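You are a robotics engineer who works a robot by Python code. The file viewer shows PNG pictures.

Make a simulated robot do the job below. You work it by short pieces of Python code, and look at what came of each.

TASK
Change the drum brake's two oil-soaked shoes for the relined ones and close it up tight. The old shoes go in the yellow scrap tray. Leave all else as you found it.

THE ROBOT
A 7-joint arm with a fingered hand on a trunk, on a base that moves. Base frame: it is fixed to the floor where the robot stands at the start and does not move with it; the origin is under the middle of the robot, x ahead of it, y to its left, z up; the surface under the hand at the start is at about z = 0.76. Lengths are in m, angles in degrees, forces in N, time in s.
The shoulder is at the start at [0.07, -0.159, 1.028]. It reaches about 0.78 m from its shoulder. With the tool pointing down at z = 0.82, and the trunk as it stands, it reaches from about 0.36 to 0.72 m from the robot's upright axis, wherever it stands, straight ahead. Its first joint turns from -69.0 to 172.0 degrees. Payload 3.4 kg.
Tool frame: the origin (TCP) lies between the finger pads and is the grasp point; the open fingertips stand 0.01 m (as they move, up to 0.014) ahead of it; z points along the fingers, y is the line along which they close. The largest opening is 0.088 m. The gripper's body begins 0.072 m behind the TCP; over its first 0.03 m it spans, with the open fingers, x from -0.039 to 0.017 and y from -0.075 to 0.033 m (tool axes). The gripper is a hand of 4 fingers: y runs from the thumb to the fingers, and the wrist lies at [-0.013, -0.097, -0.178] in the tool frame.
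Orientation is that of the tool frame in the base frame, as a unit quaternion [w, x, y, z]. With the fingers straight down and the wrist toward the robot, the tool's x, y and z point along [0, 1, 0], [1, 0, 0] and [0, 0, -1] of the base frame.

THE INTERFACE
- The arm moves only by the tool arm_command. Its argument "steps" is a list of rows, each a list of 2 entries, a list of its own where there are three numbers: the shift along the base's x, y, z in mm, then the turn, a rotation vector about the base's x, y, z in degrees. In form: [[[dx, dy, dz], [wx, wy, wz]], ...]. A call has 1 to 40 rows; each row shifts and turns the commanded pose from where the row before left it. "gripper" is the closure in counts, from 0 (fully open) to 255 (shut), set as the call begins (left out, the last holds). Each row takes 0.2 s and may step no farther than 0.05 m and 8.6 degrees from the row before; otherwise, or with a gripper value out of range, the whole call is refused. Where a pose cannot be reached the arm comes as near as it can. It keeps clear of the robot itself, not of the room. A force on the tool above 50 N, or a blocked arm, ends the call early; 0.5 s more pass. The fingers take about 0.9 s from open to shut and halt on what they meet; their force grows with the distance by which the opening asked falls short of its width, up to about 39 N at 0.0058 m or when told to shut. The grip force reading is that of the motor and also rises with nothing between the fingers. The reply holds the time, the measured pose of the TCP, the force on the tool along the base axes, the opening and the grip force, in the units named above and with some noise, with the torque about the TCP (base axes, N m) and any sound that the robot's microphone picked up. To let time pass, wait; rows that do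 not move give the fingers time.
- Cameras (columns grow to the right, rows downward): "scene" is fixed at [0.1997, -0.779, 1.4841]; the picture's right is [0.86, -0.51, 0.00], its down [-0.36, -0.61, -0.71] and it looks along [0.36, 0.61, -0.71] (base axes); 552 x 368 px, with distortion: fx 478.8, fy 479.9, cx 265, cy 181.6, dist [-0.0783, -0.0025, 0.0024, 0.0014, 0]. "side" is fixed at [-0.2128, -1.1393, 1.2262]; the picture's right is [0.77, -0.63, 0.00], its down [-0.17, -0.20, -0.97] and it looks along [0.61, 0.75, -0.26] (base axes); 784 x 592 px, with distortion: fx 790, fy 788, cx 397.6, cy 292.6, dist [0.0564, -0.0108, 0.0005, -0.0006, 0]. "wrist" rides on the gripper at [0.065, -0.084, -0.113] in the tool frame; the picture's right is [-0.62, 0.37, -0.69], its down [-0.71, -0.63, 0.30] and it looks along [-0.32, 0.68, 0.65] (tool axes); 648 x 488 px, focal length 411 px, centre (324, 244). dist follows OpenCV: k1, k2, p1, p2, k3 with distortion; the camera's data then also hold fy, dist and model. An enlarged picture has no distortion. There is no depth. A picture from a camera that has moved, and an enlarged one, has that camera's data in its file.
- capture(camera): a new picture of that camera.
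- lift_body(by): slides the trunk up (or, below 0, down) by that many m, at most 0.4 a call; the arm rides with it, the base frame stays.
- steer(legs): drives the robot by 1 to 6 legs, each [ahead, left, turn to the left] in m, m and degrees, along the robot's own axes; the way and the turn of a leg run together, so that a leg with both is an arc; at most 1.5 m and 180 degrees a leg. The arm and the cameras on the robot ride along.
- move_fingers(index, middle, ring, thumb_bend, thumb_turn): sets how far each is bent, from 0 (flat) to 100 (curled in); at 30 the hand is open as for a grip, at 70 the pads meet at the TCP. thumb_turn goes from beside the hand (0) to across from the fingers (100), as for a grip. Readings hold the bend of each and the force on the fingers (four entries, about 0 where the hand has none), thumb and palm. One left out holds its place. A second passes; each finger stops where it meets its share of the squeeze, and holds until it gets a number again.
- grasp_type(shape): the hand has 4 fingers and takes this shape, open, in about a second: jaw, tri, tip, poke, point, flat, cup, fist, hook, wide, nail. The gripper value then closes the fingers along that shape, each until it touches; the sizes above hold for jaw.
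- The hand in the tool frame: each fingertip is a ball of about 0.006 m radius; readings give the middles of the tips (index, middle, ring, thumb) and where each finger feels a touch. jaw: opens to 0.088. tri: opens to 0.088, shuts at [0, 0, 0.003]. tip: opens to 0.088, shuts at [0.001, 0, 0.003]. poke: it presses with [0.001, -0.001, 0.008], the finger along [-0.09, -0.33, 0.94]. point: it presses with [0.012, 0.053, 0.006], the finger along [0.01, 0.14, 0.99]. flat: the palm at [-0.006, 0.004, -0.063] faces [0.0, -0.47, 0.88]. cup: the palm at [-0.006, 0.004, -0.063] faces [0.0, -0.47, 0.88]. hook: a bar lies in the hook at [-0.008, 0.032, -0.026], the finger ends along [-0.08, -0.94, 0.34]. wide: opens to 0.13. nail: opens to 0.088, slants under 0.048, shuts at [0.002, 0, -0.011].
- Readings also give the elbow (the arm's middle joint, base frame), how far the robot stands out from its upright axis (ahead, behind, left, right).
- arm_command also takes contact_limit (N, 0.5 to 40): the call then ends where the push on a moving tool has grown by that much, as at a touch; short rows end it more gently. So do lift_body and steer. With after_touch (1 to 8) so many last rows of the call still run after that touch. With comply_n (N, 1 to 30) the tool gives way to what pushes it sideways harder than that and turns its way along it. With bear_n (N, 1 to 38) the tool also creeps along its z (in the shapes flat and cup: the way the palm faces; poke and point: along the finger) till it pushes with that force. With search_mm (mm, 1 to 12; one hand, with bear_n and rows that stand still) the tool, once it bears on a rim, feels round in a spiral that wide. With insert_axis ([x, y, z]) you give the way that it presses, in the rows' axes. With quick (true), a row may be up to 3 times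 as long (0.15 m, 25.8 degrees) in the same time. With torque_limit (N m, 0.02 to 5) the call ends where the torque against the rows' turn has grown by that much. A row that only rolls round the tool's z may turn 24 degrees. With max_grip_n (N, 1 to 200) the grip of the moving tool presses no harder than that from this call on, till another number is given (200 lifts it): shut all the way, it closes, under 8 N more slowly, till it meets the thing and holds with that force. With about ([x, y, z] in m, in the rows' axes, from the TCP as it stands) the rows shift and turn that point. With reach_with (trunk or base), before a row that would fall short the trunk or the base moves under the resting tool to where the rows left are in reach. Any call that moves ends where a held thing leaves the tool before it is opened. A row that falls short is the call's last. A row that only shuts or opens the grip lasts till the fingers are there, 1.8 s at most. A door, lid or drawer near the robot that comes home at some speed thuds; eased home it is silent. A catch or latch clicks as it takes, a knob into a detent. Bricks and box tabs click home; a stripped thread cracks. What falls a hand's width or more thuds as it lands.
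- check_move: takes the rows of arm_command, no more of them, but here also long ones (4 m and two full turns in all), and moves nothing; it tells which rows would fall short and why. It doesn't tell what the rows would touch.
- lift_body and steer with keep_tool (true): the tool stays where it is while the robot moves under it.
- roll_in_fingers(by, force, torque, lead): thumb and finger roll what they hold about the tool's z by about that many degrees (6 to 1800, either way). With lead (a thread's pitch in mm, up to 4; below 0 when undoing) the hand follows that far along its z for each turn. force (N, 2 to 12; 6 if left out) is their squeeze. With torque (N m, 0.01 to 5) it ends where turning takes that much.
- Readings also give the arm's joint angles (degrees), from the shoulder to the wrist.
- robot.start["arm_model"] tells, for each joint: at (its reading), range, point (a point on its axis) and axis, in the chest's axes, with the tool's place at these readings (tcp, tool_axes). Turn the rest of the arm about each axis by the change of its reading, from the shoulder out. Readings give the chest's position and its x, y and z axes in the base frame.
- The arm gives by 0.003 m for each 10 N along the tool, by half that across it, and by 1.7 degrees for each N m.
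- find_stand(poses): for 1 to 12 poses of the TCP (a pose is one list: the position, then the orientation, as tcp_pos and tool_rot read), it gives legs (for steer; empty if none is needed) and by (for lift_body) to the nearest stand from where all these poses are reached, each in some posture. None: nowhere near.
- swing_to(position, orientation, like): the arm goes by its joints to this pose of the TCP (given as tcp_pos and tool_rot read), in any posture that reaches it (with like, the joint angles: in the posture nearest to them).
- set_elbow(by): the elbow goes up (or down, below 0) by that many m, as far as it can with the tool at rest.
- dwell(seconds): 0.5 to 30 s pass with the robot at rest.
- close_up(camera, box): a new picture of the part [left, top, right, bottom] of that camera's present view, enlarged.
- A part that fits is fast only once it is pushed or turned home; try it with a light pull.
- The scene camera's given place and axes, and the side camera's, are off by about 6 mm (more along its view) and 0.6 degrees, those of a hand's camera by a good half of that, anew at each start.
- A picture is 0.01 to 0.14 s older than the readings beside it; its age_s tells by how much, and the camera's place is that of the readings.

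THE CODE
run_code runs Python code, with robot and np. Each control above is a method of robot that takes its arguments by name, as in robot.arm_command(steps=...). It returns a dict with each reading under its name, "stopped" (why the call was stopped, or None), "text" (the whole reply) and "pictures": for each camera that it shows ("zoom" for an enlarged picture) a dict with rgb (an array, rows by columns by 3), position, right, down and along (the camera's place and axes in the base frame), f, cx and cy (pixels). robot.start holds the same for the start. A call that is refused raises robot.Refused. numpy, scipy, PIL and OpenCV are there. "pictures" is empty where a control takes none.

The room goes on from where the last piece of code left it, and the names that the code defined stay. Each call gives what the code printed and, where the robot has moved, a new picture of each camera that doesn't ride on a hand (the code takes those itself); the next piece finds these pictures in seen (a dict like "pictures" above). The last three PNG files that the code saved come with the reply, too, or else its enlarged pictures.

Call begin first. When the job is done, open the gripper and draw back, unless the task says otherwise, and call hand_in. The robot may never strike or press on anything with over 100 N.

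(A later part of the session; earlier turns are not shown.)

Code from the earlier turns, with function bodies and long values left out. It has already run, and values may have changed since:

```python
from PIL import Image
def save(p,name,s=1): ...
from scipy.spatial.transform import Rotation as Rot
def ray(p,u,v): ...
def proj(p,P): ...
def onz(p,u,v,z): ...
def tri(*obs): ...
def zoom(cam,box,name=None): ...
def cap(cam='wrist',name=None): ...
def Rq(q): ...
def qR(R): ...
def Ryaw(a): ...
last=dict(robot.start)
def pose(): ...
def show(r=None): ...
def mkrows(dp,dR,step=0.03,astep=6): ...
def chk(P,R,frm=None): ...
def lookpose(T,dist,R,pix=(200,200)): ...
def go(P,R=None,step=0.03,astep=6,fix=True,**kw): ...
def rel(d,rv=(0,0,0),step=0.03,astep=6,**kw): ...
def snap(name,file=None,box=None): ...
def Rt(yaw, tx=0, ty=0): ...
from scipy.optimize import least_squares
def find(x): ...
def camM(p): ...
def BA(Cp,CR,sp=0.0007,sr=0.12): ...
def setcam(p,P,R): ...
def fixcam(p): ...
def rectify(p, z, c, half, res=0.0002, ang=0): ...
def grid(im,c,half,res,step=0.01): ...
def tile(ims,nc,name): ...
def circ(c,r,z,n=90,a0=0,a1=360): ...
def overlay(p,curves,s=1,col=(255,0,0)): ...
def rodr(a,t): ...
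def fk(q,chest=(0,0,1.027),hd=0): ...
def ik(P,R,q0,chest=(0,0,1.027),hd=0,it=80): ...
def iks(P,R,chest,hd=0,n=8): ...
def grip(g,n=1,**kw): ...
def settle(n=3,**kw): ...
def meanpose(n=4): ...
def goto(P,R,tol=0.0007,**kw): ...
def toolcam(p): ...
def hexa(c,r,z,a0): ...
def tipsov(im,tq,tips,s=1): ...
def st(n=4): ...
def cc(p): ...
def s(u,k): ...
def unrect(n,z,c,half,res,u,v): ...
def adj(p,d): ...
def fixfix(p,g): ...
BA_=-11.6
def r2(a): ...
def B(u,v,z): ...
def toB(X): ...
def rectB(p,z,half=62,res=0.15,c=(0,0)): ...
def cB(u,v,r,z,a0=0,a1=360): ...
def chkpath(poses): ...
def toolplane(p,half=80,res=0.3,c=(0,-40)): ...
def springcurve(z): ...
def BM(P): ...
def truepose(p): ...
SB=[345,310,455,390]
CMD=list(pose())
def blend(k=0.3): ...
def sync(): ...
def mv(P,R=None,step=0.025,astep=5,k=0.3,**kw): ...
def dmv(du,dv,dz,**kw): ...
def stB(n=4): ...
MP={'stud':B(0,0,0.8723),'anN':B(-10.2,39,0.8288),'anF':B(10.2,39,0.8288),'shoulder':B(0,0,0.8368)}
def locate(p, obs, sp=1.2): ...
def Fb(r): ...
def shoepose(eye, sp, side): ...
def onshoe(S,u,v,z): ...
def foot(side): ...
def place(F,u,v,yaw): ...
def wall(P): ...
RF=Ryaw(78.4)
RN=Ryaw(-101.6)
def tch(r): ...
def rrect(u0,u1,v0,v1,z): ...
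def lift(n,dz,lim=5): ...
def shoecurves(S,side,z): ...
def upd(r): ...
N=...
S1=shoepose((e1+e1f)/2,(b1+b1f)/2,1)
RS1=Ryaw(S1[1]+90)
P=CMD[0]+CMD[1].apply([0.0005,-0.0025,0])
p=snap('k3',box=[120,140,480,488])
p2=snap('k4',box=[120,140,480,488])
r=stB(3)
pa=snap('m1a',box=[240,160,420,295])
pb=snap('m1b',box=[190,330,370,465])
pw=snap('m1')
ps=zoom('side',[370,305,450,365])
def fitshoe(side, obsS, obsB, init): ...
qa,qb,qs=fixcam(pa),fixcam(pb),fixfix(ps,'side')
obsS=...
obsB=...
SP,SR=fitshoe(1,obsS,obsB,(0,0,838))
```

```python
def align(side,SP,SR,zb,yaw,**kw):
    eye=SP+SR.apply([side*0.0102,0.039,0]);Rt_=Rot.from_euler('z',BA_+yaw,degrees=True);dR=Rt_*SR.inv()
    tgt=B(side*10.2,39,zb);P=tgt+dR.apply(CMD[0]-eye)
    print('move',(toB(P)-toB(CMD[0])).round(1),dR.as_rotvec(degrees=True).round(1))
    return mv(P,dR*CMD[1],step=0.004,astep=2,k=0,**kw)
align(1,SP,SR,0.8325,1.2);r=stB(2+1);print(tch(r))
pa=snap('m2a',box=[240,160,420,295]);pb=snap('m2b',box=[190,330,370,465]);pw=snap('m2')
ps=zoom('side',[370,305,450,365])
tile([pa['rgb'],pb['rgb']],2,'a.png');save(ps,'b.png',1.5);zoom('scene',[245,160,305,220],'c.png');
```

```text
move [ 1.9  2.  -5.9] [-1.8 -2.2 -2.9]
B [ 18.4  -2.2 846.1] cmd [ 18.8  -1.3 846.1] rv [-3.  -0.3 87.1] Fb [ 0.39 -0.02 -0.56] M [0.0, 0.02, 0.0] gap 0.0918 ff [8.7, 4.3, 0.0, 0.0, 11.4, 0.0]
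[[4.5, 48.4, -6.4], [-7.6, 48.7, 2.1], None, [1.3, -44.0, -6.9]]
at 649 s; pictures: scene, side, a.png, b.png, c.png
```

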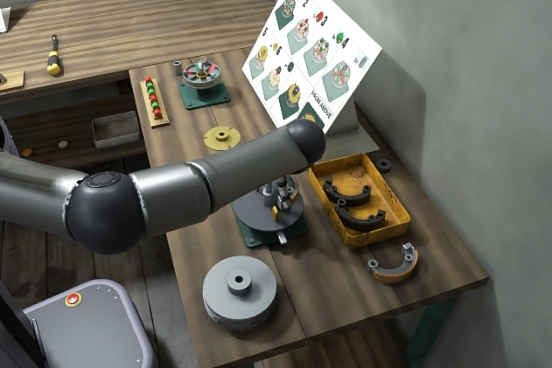

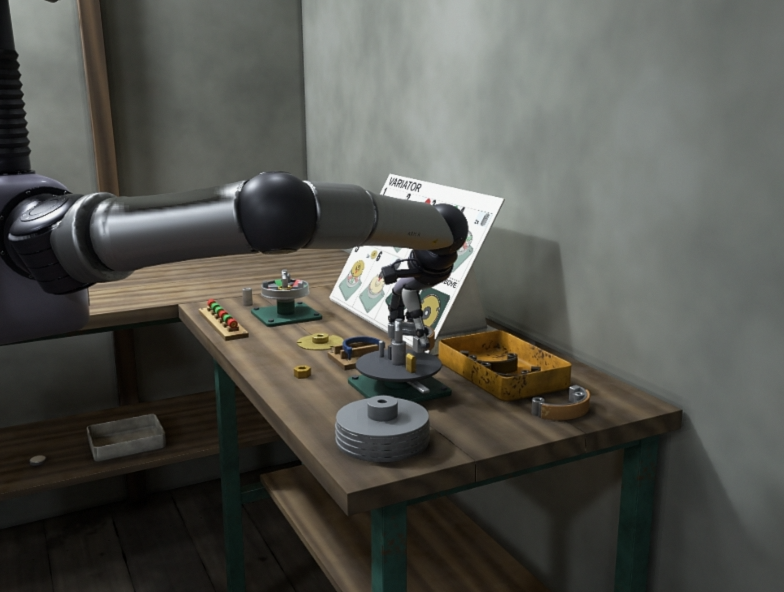

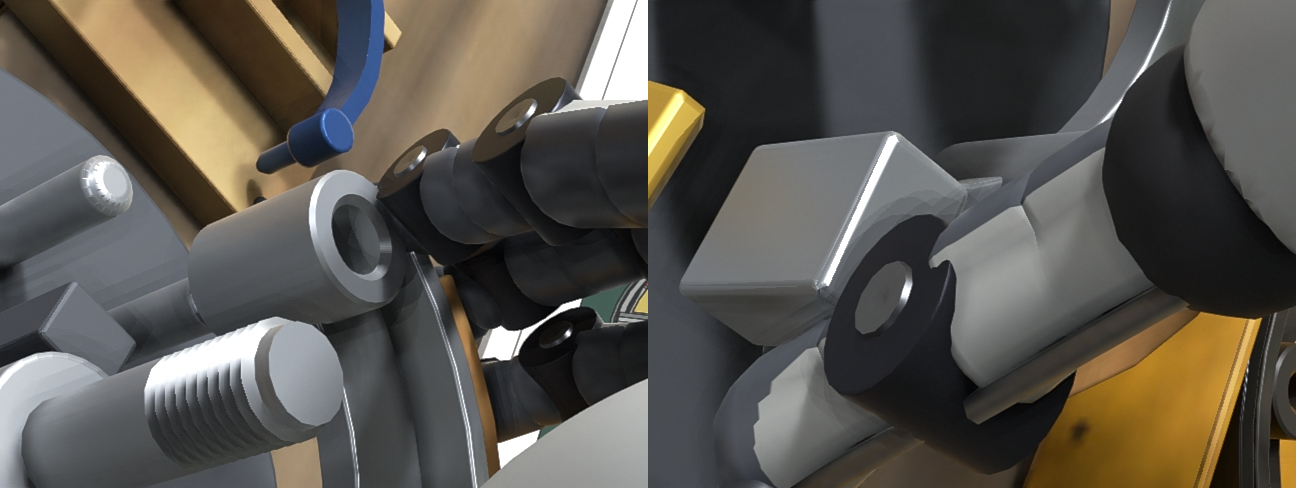

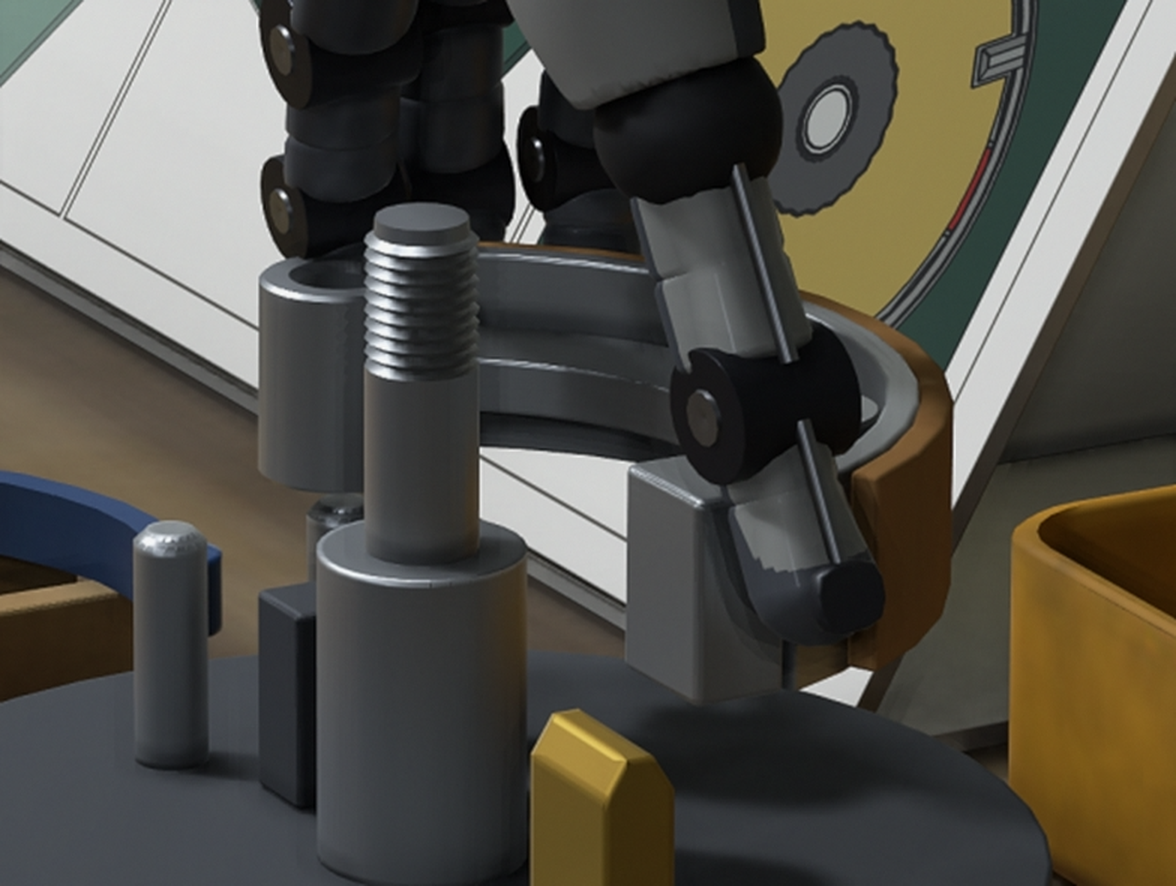

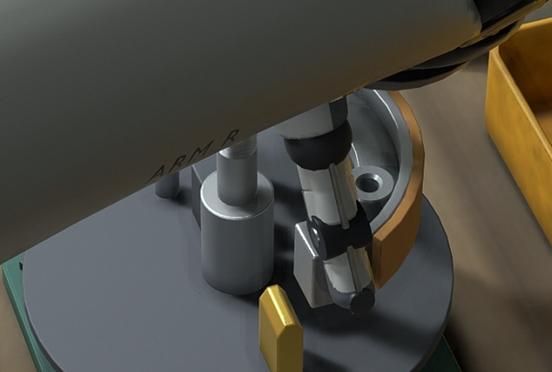

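```python
qa,qb,qs=fixcam(pa),fixcam(pb),fixfix(ps,'side')
obsS=[(qa,'w',(10.2,39,22),(360,236)),(qb,'w',(4.5,-32,22),(245,131)),(qb,'w',(4.5,-47,22),(172,290)),(qb,'w',(4.5,-32,0),(106,145)),(qb,'w',(4.5,-47,0),(30,289)),(qb,'w',(14.5,-32,22),(320,190))]
obsS+=[(qs,'s',X,s(u,1.5)) for X,u in [((10.2,39,22),(339,273)),((10.2,39,0),(338,466)),((4.5,-32,22),(629,465)),((4.5,-47,22),(701,507)),((4.5,-32,0),(626,668)),((4.5,-47,0),(696,705))]]
obsB=[(qa,'w',MP['anN'],(113,183)),(qa,'w',MP['stud'],(305,374))]+[(qs,'s',MP[k],s(u,1.5)) for k,u in [('anN',(170,528)),('anF',(342,499)),('stud',(421,219))]]
SP,SR=fitshoe(1,obsS,obsB,(0,0,833))
```

```text
shoe origin B [  0.78  -0.45 832.42] rot(u,v,z) [-0.    0.11  1.64] cams {'s': [-0.11, 0.04, 0.15, 0.0, -0.0, 0.0], 'w': [-0.85, -0.3, 0.83, 0.07, 0.0, -0.06]}
res mm [ 0.11  0.16  0.15 -0.43 -0.64  0.17  0.13 -0.29 -0.61  0.21  0.34 -0.12 -0.11 -0.19 -0.02  0.22 -0.19 -0.17  0.16 -0.23 -0.04  0.17  0.47  0.81
  0.14 -0.14 -0.28  0.3  -0.13 -0.08 -0.22  0.02  0.35 -0.06]
eye bottom B [  9.86  38.83 832.4 ] toe bottom B [  6.41 -39.81 832.42]
at 649 s; pictures: none, as the robot has not moved
```

```python
def lower(n,dz,lim=2.5):
    r=last
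    for i in range(n):
        f=Fb(r) if 'mean force' in r else np.zeros(3);d=np.clip(0.2*f[:2],-0.6,0.6)*(np.abs(f[:2])>0.6)
        r=dmv(d[0],d[1],-dz,step=0.0015,contact_limit=3);stp=r['stopped']
        r=stB(3);print('   ',tch(r))
        if stp or r['finger forces'][4]<4 or r['mean force'][2]>lim: return False
    return True
dmv(0.3,0.2,0)
ok=lower(3,4.5);print(ok)
ps=zoom('side',[370,315,450,375],'b.png')
```

```text
B [ 18.2  -0.5 842.8] cmd [ 19.1  -1.1 841.6] rv [-3.  -0.3 87.1] Fb [-0.08  0.33 -0.62] M [0.0, -0.01, -0.01] gap 0.0918 ff [8.5, 4.4, 0.1, 0.1, 11.4, 0.0]
    [[4.6, 48.9, -6.9], [-8.3, 48.9, 2.4], None, [1.4, -44.9, -7.1]]
B [ 19.9  -0.7 837.8] cmd [ 19.1  -1.1 837.1] rv [-3.  -0.3 87.1] Fb [ 0.28  0.22 -0.67] M [0.02, 0.03, 0.04] gap 0.0922 ff [8.1, 4.8, 0.0, 0.0, 11.0, 0.1]
    [[5.6, 48.4, -7.4], [-7.3, 49.6, 2.6], None, [-0.1, -46.1, -6.2]]
B [ 19.4  -1.1 832.6] cmd [ 19.1  -1.1 832.6] rv [-3.  -0.3 87.1] Fb [-0.08 -0.17 -0.56] M [0.01, 0.03, 0.01] gap 0.091 ff [8.5, 4.0, 0.1, 0.0, 10.9, 0.0]
    [[5.0, 49.1, -6.4], [-8.0, 48.8, 1.3], None, [0.5, -46.5, -7.0]]
True
at 654 s; pictures: scene, side, b.png
```

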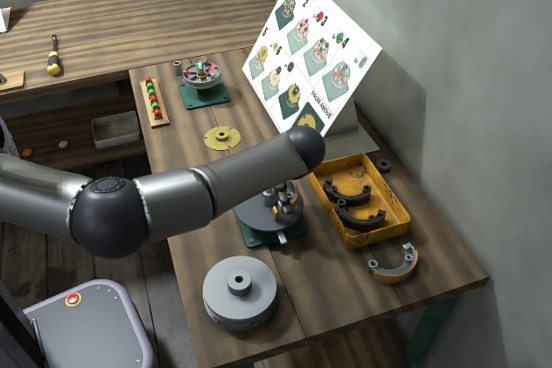

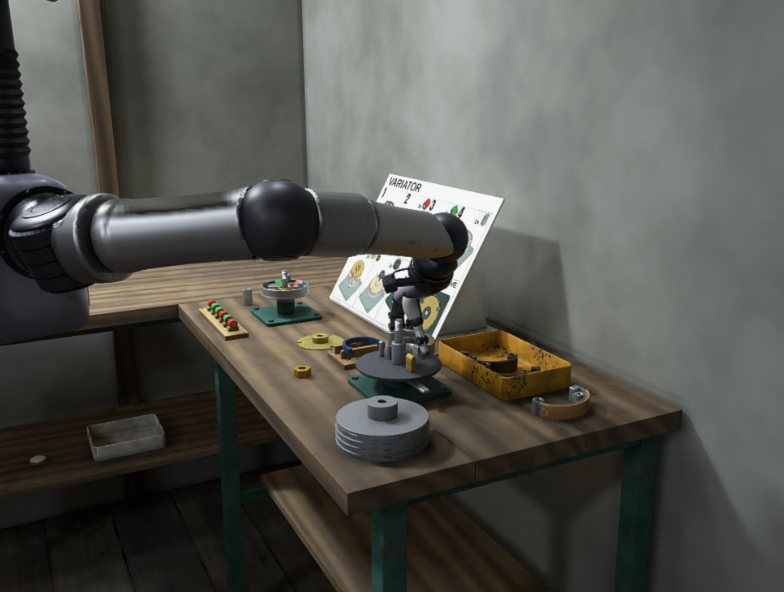

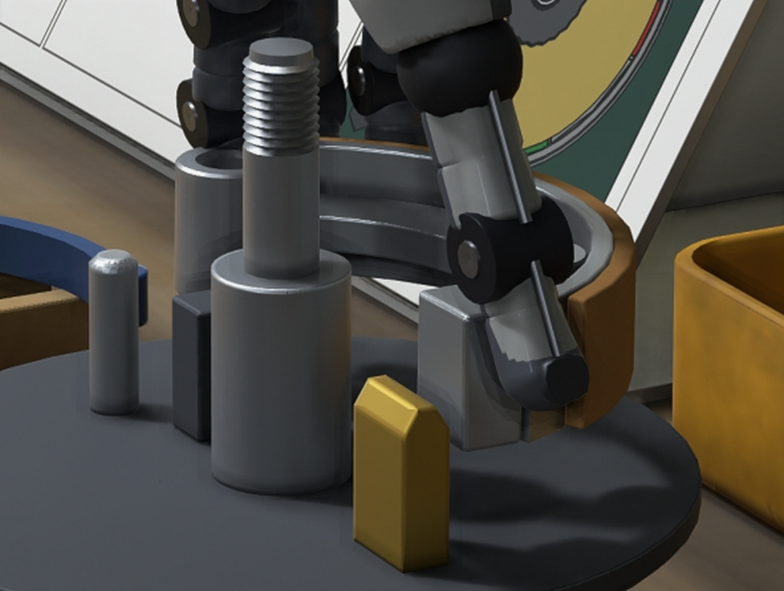

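```python
ok=lower(3,4.5)
def swing(side,deg):
    c=B(side*10.2,39,CMD[0][2]);dR=Rot.from_euler('z',deg,degrees=True)
    return mv(c+dR.apply(CMD[0]-c),dR*CMD[1],astep=0.6,k=0)
if ok:
    swing(1,-1.1);stB(3);ok=lower(3,2.0,lim=0.5)
print(ok)
ps=zoom('side',[370,315,450,375],'b.png');zoom('scene',[245,175,305,225],'c.png');
```

```text
B [ 18.7  -2.3 829.6] cmd [ 19.1  -1.1 828.1] rv [-3.  -0.3 87.1] Fb [ 0.71  0.47 -0.34] M [0.04, 0.04, -0.04] gap 0.0907 ff [9.0, 4.6, 0.1, 0.0, 11.0, 0.0]
    [[5.6, 48.7, -7.3], [-6.7, 49.4, 1.6], None, [1.5, -45.1, -6.4]]
B [ 18.9  -1.9 824.1] cmd [ 19.2  -1.1 823.6] rv [-3.  -0.3 87.1] Fb [ 0.27 -0.91 -0.33] M [0.02, 0.01, -0.04] gap 0.0918 ff [8.3, 4.3, 0.0, 0.0, 11.4, 0.1]
    [[5.7, 48.6, -7.3], [-6.4, 49.2, 2.3], None, [0.6, -45.3, -7.2]]
B [ 19.3  -0.6 819.9] cmd [ 19.2  -1.3 819.1] rv [-3.  -0.3 87.1] Fb [ 0.46  0.37 -0.94] M [0.02, 0.0, -0.02] gap 0.0919 ff [8.7, 4.5, 0.0, 0.1, 10.9, 0.1]
    [[5.4, 48.8, -7.4], [-7.1, 48.4, 1.9], None, [1.3, -46.2, -7.2]]
B [ 18.4  -2.1 819.1] cmd [ 18.4  -1.5 819.1] rv [-2.8 -0.3 85.9] Fb [ 0.59 -0.88 -0.86] M [-0.02, 0.03, -0.03] gap 0.0912 ff [7.9, 3.7, 0.0, 0.0, 10.6, 0.0]
B [ 17.7  -2.2 817.8] cmd [ 18.4  -1.6 817.1] rv [-2.8 -0.3 85.9] Fb [ 0.11  0.39 -1.14] M [-0.03, 0.02, -0.02] gap 0.092 ff [8.7, 4.0, 0.0, 0.0, 10.8, 0.1]
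    [[4.9, 49.1, -6.6], [-8.2, 48.8, 1.9], None, [1.0, -46.3, -7.5]]
B [ 18.   -3.6 817.6] cmd [ 18.4  -1.6 815.1] rv [-2.8 -0.3 85.8] Fb [ 0.44  0.36 -0.38] M [0.02, -0.01, -0.04] gap 0.0923 ff [9.2, 4.6, 0.0, 0.1, 10.7, 0.0]
    [[5.1, 48.9, -7.4], [-8.0, 48.9, 2.3], None, [-0.3, -46.0, -7.3]]
STOP stopped in row 2: the force on the tool changed by as much a
B [ 17.8  -3.8 817.4] cmd [ 17.8  -3.8 817.4] rv [-2.9 -0.4 85.8] Fb [0.84 0.84 1.02] M [0.03, 0.01, -0.04] gap 0.0907 ff [9.5, 4.7, 0.0, 0.1, 10.9, 0.1]
    [[5.2, 50.3, -6.6], [-7.9, 48.7, 2.0], None, [0.8, -46.5, -5.8]]
False
at 666 s; pictures: scene, side, b.png, c.png
```

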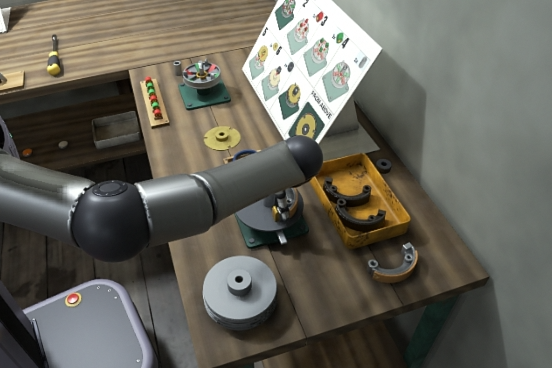

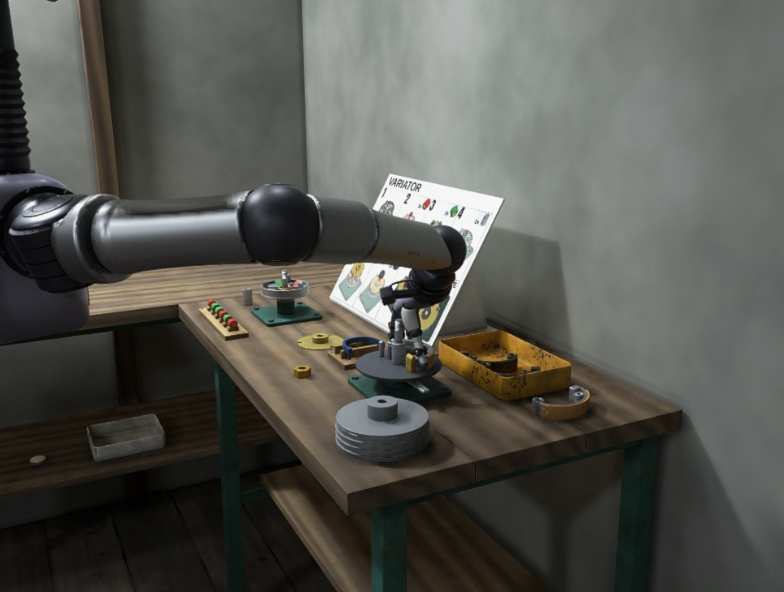

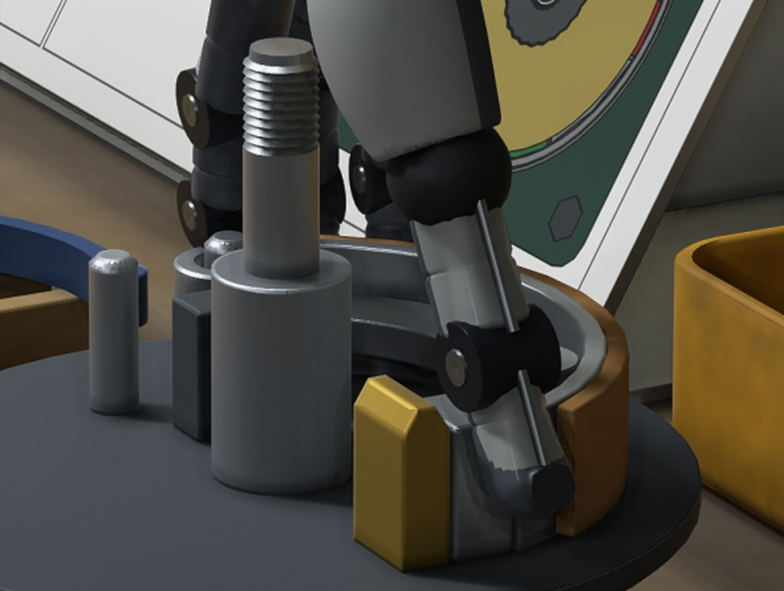

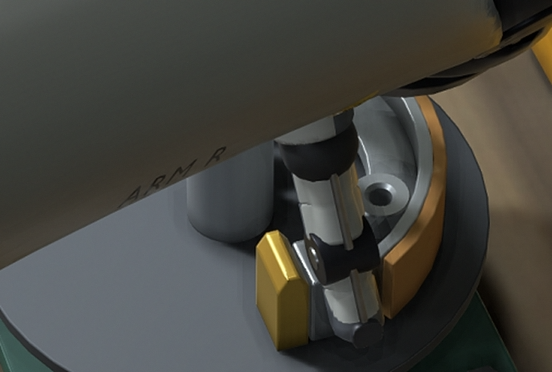

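```python
grip(42,2);r=stB(3)
r=dmv(0,0,25,step=0.003,contact_limit=3);dmv(0,0,70,step=0.015)
S2=shoepose(N['eye2'][0],N['sp2'][0],-1);RS2=Ryaw(S2[1]-90);print(S2)
print(chkpath([(onshoe(S2,-16,3.5,0.88),RS2),(onshoe(S2,-16,3.5,0.771),RS2),(onshoe(S2,-16,3.5,0.90),RS2),(B(-16,3.5,0.91),RN),(B(-16,3.5,0.815),RN)]))
mv(onshoe(S2,-16,3.5,0.89),RS2);print(last['joint angles'])
mv(onshoe(S2,-16,3.5,0.81),RS2,step=0.012,contact_limit=4);r=stB();print(r['joint angles'],r['elbow'])
p=snap('l1',box=[120,140,480,488]);Image.fromarray(overlay(fixcam(p),shoecurves(S2,-1,0.782),1.7)).save('a.png')
zoom('side',SB,'b.png');zoom('scene',[225,165,315,235],'c.png');
```

```text
B [ 17.6  -2.5 817.2] cmd [ 17.8  -3.8 817.4] rv [-2.9 -0.2 85.8] Fb [-0.14 -0.32 -0.05] M [-0.03, 0.03, 0.01] gap 0.1078 ff [0.0, 0.1, 0.0, 0.0, 0.0, 0.0]
(array([ 0.6439, -0.4375]), np.float64(88.27431013227965))
every row is in reach
[110.0, 46.1, 43.3, 35.9, -42.9, -48.6, -22.0]
B [ 168.1 -173.2  808.7] cmd [ 168.3 -173.8  809.6] rv [ 0.   0.  10.3] Fb [-0.29 -0.21 -0.19] M [0.01, 0.02, -0.02] gap 0.1078 ff [0.1, 0.0, 0.1, 0.0, 0.0, 0.0]
[100.1, 46.6, 44.8, 36.0, -38.7, -40.0, -25.7] [0.2762, -0.35, 1.0489]
at 680 s; pictures: scene, side, a.png, b.png, c.png
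```

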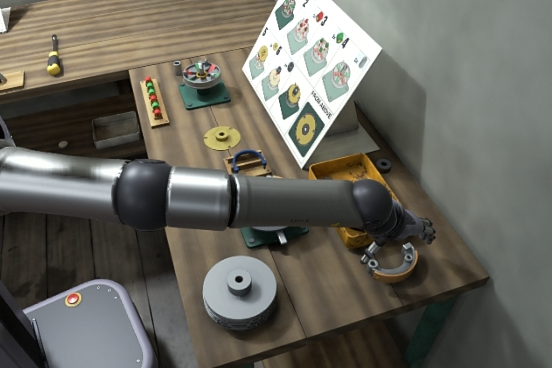

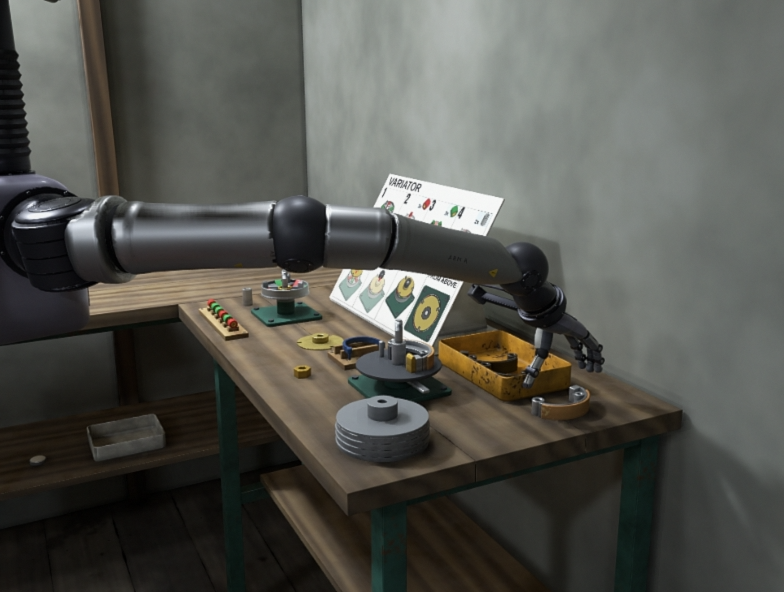

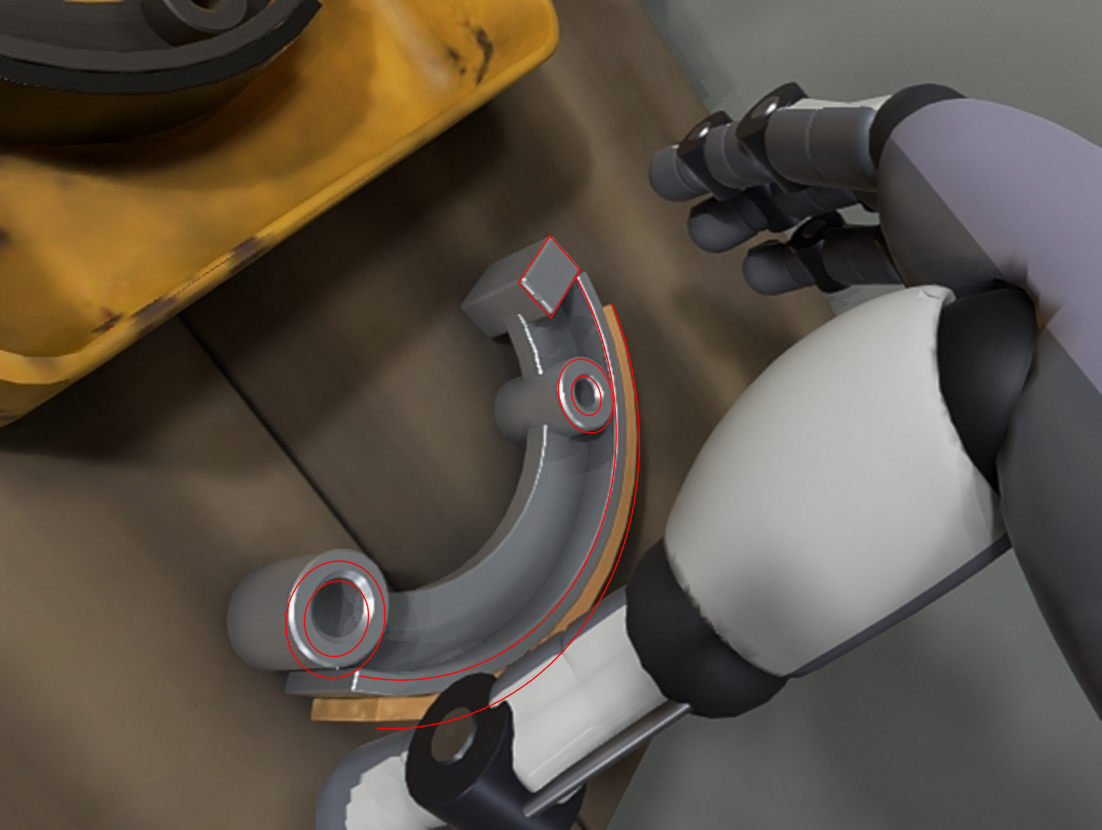

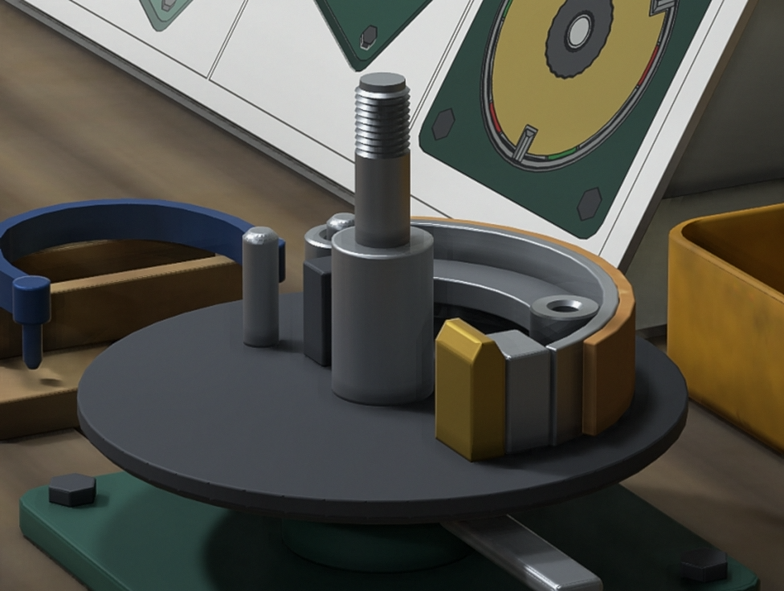

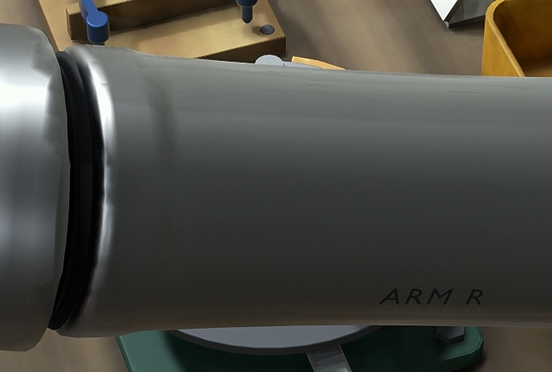

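```python
grip(47,1)
mv(onshoe(S2,-16,1.8,0.790),RS2,step=0.005,contact_limit=3)
r=mv(onshoe(S2,-16,1.8,0.7722),RS2,step=0.002,contact_limit=2.5);r=stB(3);print(r['fingertips'],tch(r))
grip(255,2,max_grip_n=6);r=stB(3);print(r['fingertips'],tch(r))
grip(255,2,max_grip_n=10);r=stB(3);print(r['fingertips'],tch(r))
p=snap('l3',box=[120,140,480,488])
r=dmv(0,0,10,step=0.002);r=stB(3);print(r['fingertips'],tch(r))
p2=snap('l4',box=[120,140,480,488])
tile([overlay(fixcam(p),shoecurves(S2,-1,0.782)),p2['rgb']],2,'a.png')
zoom('side',[500,350,620,440],'b.png');
```

```text
B [ 170.1 -173.2  771.1] cmd [ 170.1 -173.6  772. ] rv [0.  0.2 9.7] Fb [ 0.08 -0.14  0.32] M [-0.02, -0.02, -0.04] gap 0.1064 ff [0.0, 0.1, 0.0, 0.0, 0.0, 0.1]
[[0.0052, 0.0584, -0.0025], [-0.0095, 0.0595, -0.0023], [-0.023, 0.0604, -0.0049], [0.0005, -0.0611, -0.0026]] []
B [ 169.8 -173.4  771.8] cmd [ 170.1 -173.6  772. ] rv [ 0.2 -0.   9.7] Fb [-0.59 -0.2   1.15] M [0.03, 0.02, 0.0] gap 0.0941 ff [4.8, 3.3, 1.1, 0.0, 9.6, 0.0]
[[0.0051, 0.0541, 0.0001], [-0.0097, 0.0514, 0.003], [-0.0233, 0.0473, 0.0006], [0.0002, -0.0517, 0.0003]] [[5.9, 48.0, -10.6], [-8.8, 47.1, 2.6], [-21.4, 43.4, -0.3], [1.1, -45.2, -9.9]]
B [ 170.  -173.4  771.8] cmd [ 170.1 -173.6  772. ] rv [ 0.1 -0.1  9.5] Fb [-0.33 -0.3   1.33] M [-0.02, -0.08, -0.01] gap 0.094 ff [7.0, 4.5, 1.8, 0.0, 13.1, 0.1]
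[[0.0057, 0.0529, -0.0001], [-0.0097, 0.0514, 0.003], [-0.0229, 0.0475, 0.0011], [0.0003, -0.0512, 0.0001]] [[7.2, 47.8, -9.6], [-9.5, 46.5, 3.0], [-21.3, 43.4, 1.7], [-0.3, -46.7, -10.0]]
B [ 169.2 -173.5  780.4] cmd [ 170.1 -173.6  782. ] rv [0.  0.  9.7] Fb [-0.09 -0.25 -0.95] M [0.04, 0.0, 0.03] gap 0.0942 ff [6.3, 4.8, 1.7, 0.0, 12.5, 0.0]
[[0.0057, 0.0529, -0.0001], [-0.0085, 0.0502, 0.0028], [-0.0229, 0.0475, 0.0011], [0.0006, -0.0527, 0.0]] [[6.2, 47.8, -9.7], [-9.1, 47.0, 2.2], [-21.1, 43.0, 1.2], [-0.3, -47.2, -10.0]]
at 691 s; pictures: scene, side, a.png, b.png
```

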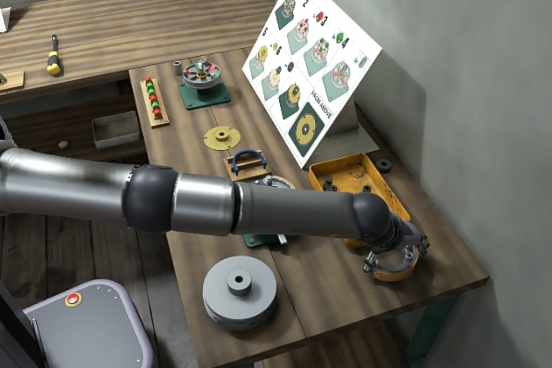

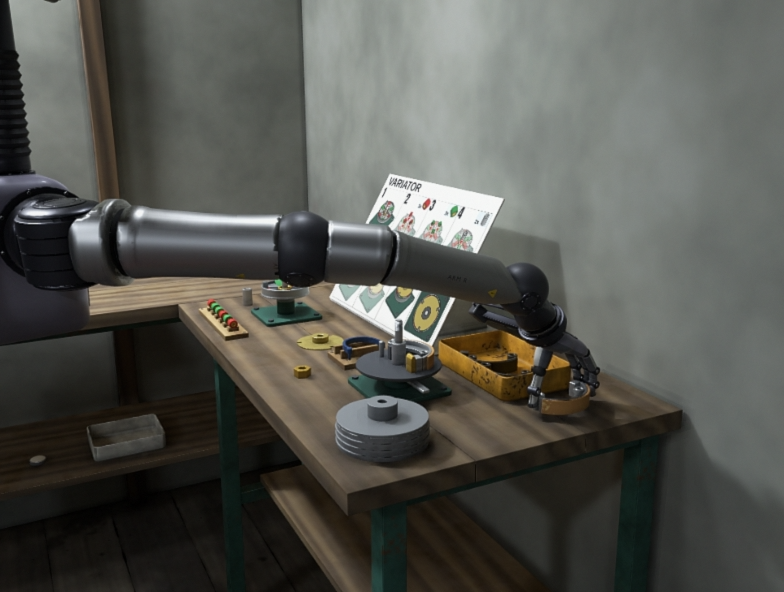

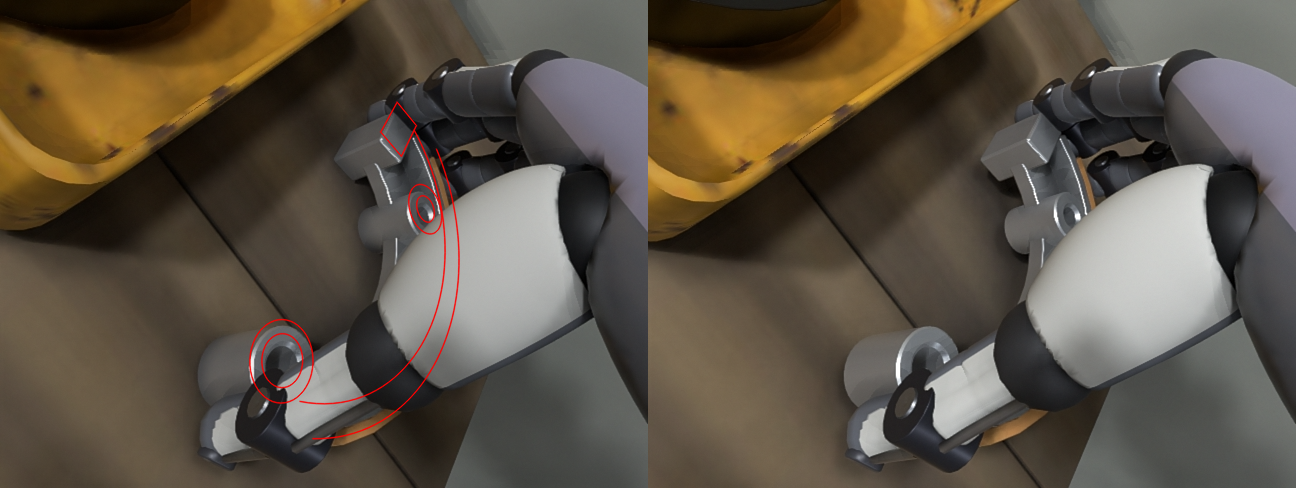

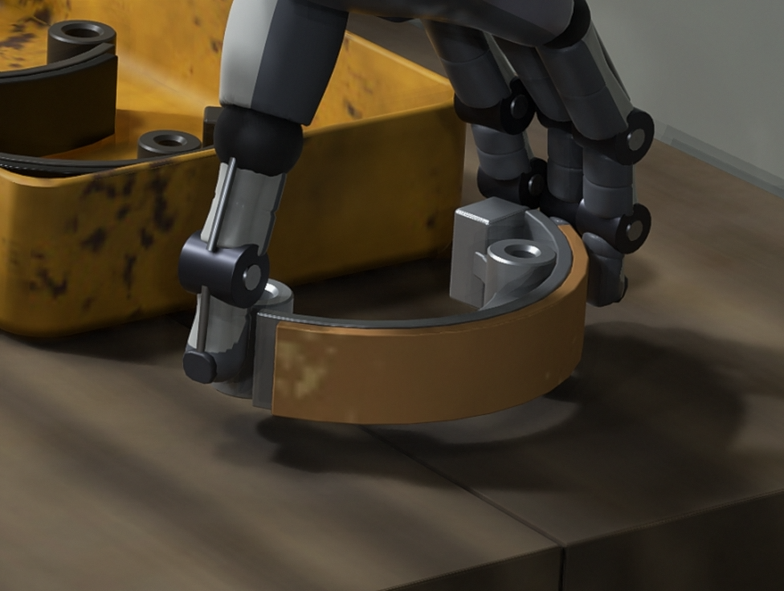

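```python
dmv(0,0,128,step=0.02)
mv(B(60,-70,0.91),Ryaw(-50),step=0.02);mv(B(-16,1,0.91),RN,step=0.02);r=stB(3);print(tch(r),r['joint angles'])
mv(B(-16,1,0.850),RN,step=0.008,contact_limit=3);r=stB(3);print(tch(r),r['joint angles'],r['elbow'])
def shots(n):
    global pa,pb,pw,ps,pc
    pa=snap(n+'a',box=[240,170,420,305]);pb=snap(n+'b',box=[130,320,330,470]);pw=snap(n)
    ps=zoom('side',[355,305,435,365]);pc=zoom('scene',[230,165,300,225])
    tile([pa['rgb'],pb['rgb']],2,'a.png');save(ps,'b.png',1.5);save(pc,'c.png',2)
shots('m3')
```

```text
B [-15.4   0.5 910.1] cmd [-15.8   0.9 910. ] rv [ -0.2   0.2 -90. ] Fb [-0.01 -0.24 -0.77] M [0.0, -0.05, 0.02] gap 0.0938 ff [5.8, 5.6, 1.1, 0.1, 11.2, 0.1]
[[5.5, 48.5, -10.7], [-9.0, 46.6, 3.2], [-21.7, 42.7, 1.0], [0.2, -47.1, -10.0]] [144.0, 8.4, 10.1, 93.0, -50.6, -73.9, 130.6]
B [-15.7   2.4 848.1] cmd [-15.9   1.4 849.4] rv [ -0.2   0.2 -90. ] Fb [-0.21  0.07 -1.02] M [0.0, -0.03, -0.02] gap 0.0939 ff [5.4, 6.3, 1.5, 0.0, 12.0, 0.1]
[[6.1, 48.0, -10.1], [-9.0, 46.7, 3.3], [-21.0, 42.3, 1.0], [0.0, -45.1, -9.6]] [136.8, 7.3, 8.9, 94.1, -52.6, -67.0, 136.1] [0.282, -0.1883, 1.2152]
at 704 s; pictures: scene, side, a.png, b.png, c.png
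```

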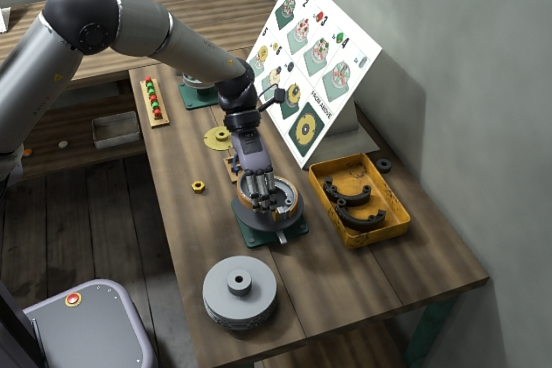

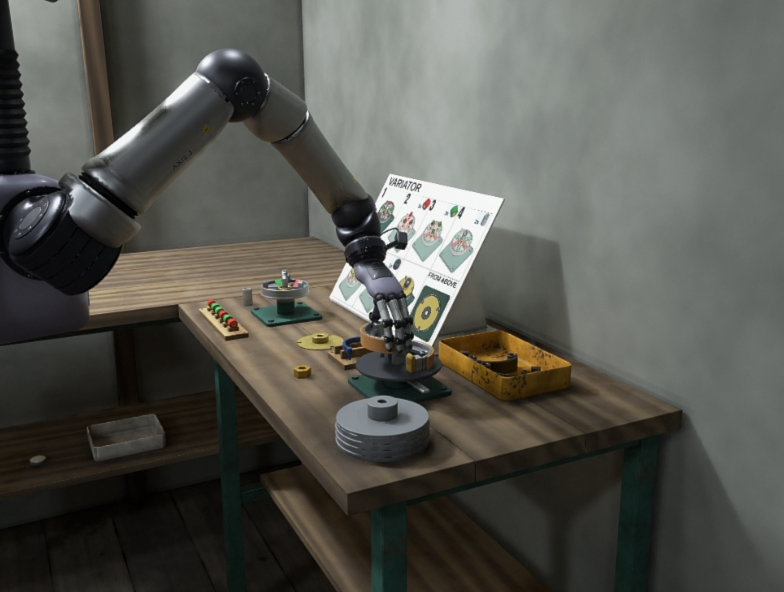

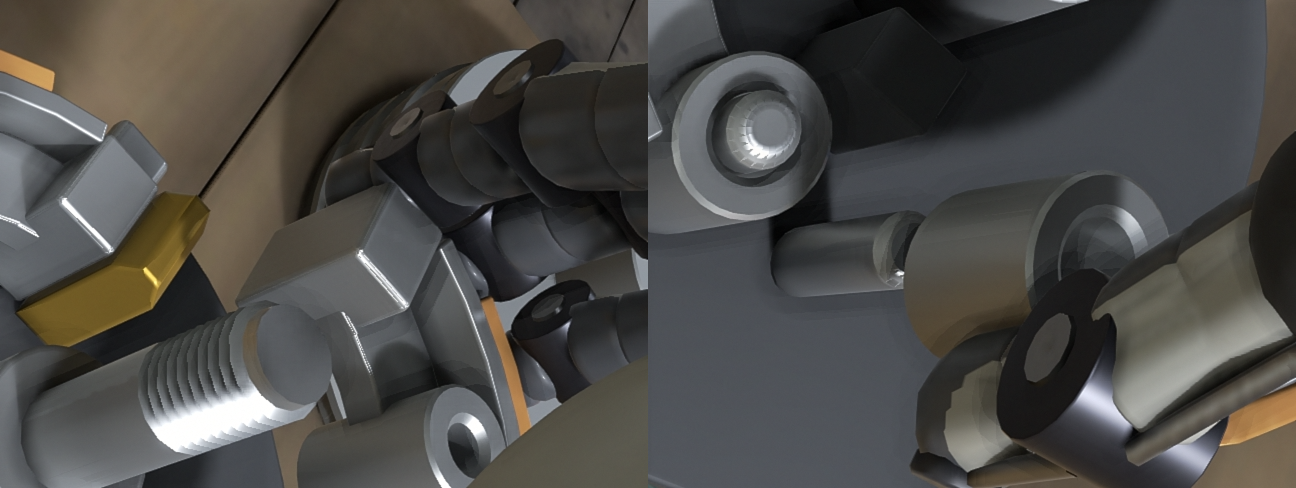

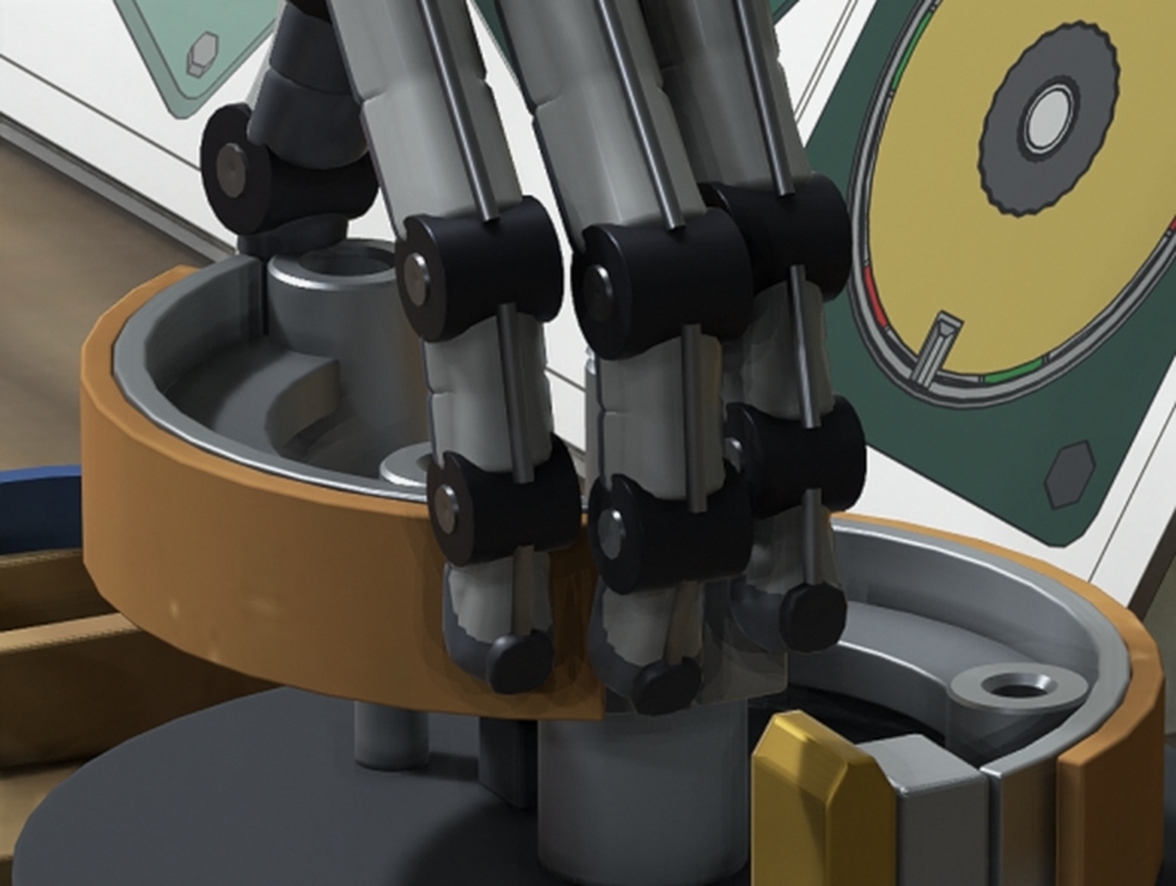

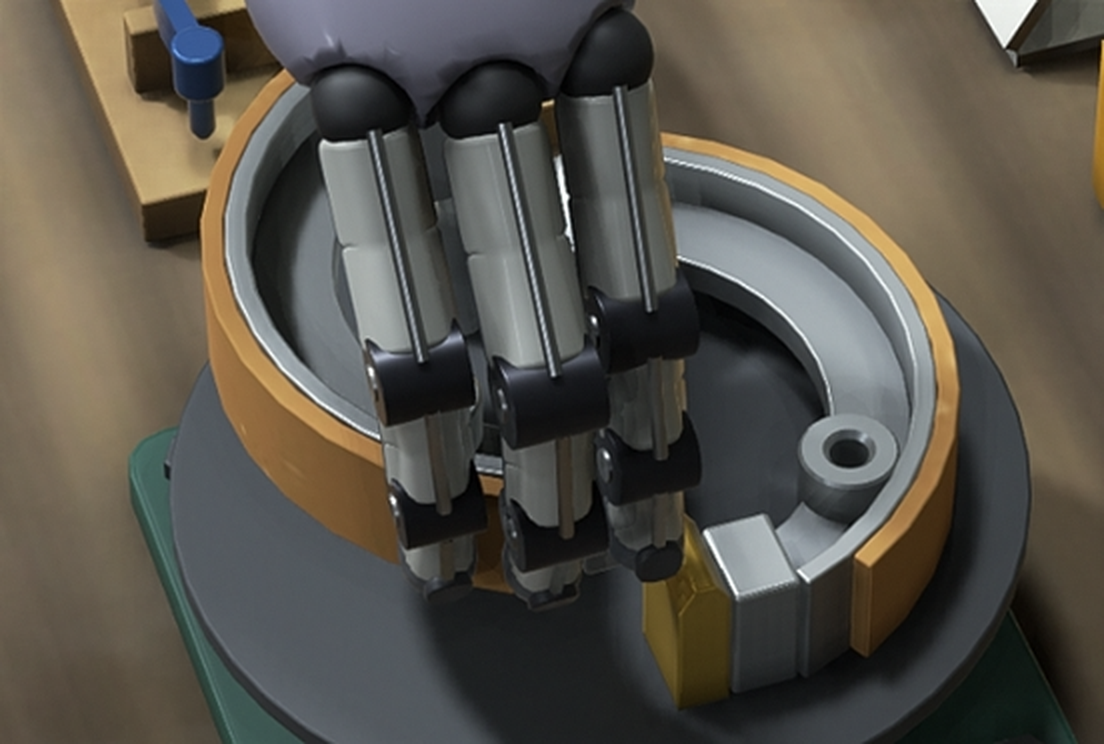

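```python
qa,qb,qs=fixcam(pa),fixcam(pb),fixfix(ps,'side')
WS=[('a',(-4.5,-32,22),(357,249)),('a',(-4.5,-47,22),(394,183)),('a',(-14.5,-32,22),(407,310)),('a',(-14.5,-47,22),(443,238)),('a',(-4.5,-32,0),(237,301)),('a',(-4.5,-47,0),(280,231)),('a',(-30.2,-25,22),(468,443)),('b',(-10.2,39,22),(454,257))]
obsS=[({'a':qa,'b':qb}[k],'w',X,u) for k,X,u in WS]
obsS+=[(qs,'s',X,s(u,1.5)) for X,u in [((-10.2,39,22),(348,265)),((-4.5,-47,0),(786,692)),((-30.2,-25,22),(453,467))]]
obsB=[(qb,'w',MP['anF'],(126,125)),(qa,'w',MP['stud'],(295,355))]
SP,SR=fitshoe(-1,obsS,obsB,(0,0,838))
align(-1,SP,SR,0.8325,-1.2);r=stB(3);print(tch(r))
shots('m4')
```

```text
shoe origin B [ -3.7    0.39 836.26] rot(u,v,z) [-0.15 -0.6   0.24] cams {'s': [0.14, -0.18, -0.12, -0.0, 0.0, -0.0], 'w': [1.2, 2.58, 2.59, 0.03, 0.0, 0.01]}
res mm [ 0.02  0.28  0.63 -0.95  0.1   0.27  0.42 -0.49 -0.75  0.36 -0.47 -0.07 -0.14  0.14  0.05 -0.14 -0.02  0.07  0.04  0.22  0.03 -0.34  0.03  0.17
 -0.07 -0.33]
eye bottom B [-14.06  39.35 836.05] toe bottom B [ -8.03 -39.13 836.32]
move [ 3.  -0.3 -3.6] [ 0.3  0.6 -1.4]
B [-13.2   2.4 844.6] cmd [-12.8   1.1 845.8] rv [ -0.2   0.8 -91.5] Fb [ 0.14  0.37 -0.9 ] M [0.0, 0.01, 0.01] gap 0.0924 ff [6.0, 5.9, 1.8, 0.1, 12.3, 0.0]
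[[6.2, 48.3, -9.1], [-8.7, 46.7, 2.2], [-20.7, 42.6, 1.1], [1.5, -47.3, -9.8]]
at 706 s; pictures: scene, side, a.png, b.png, c.png
```

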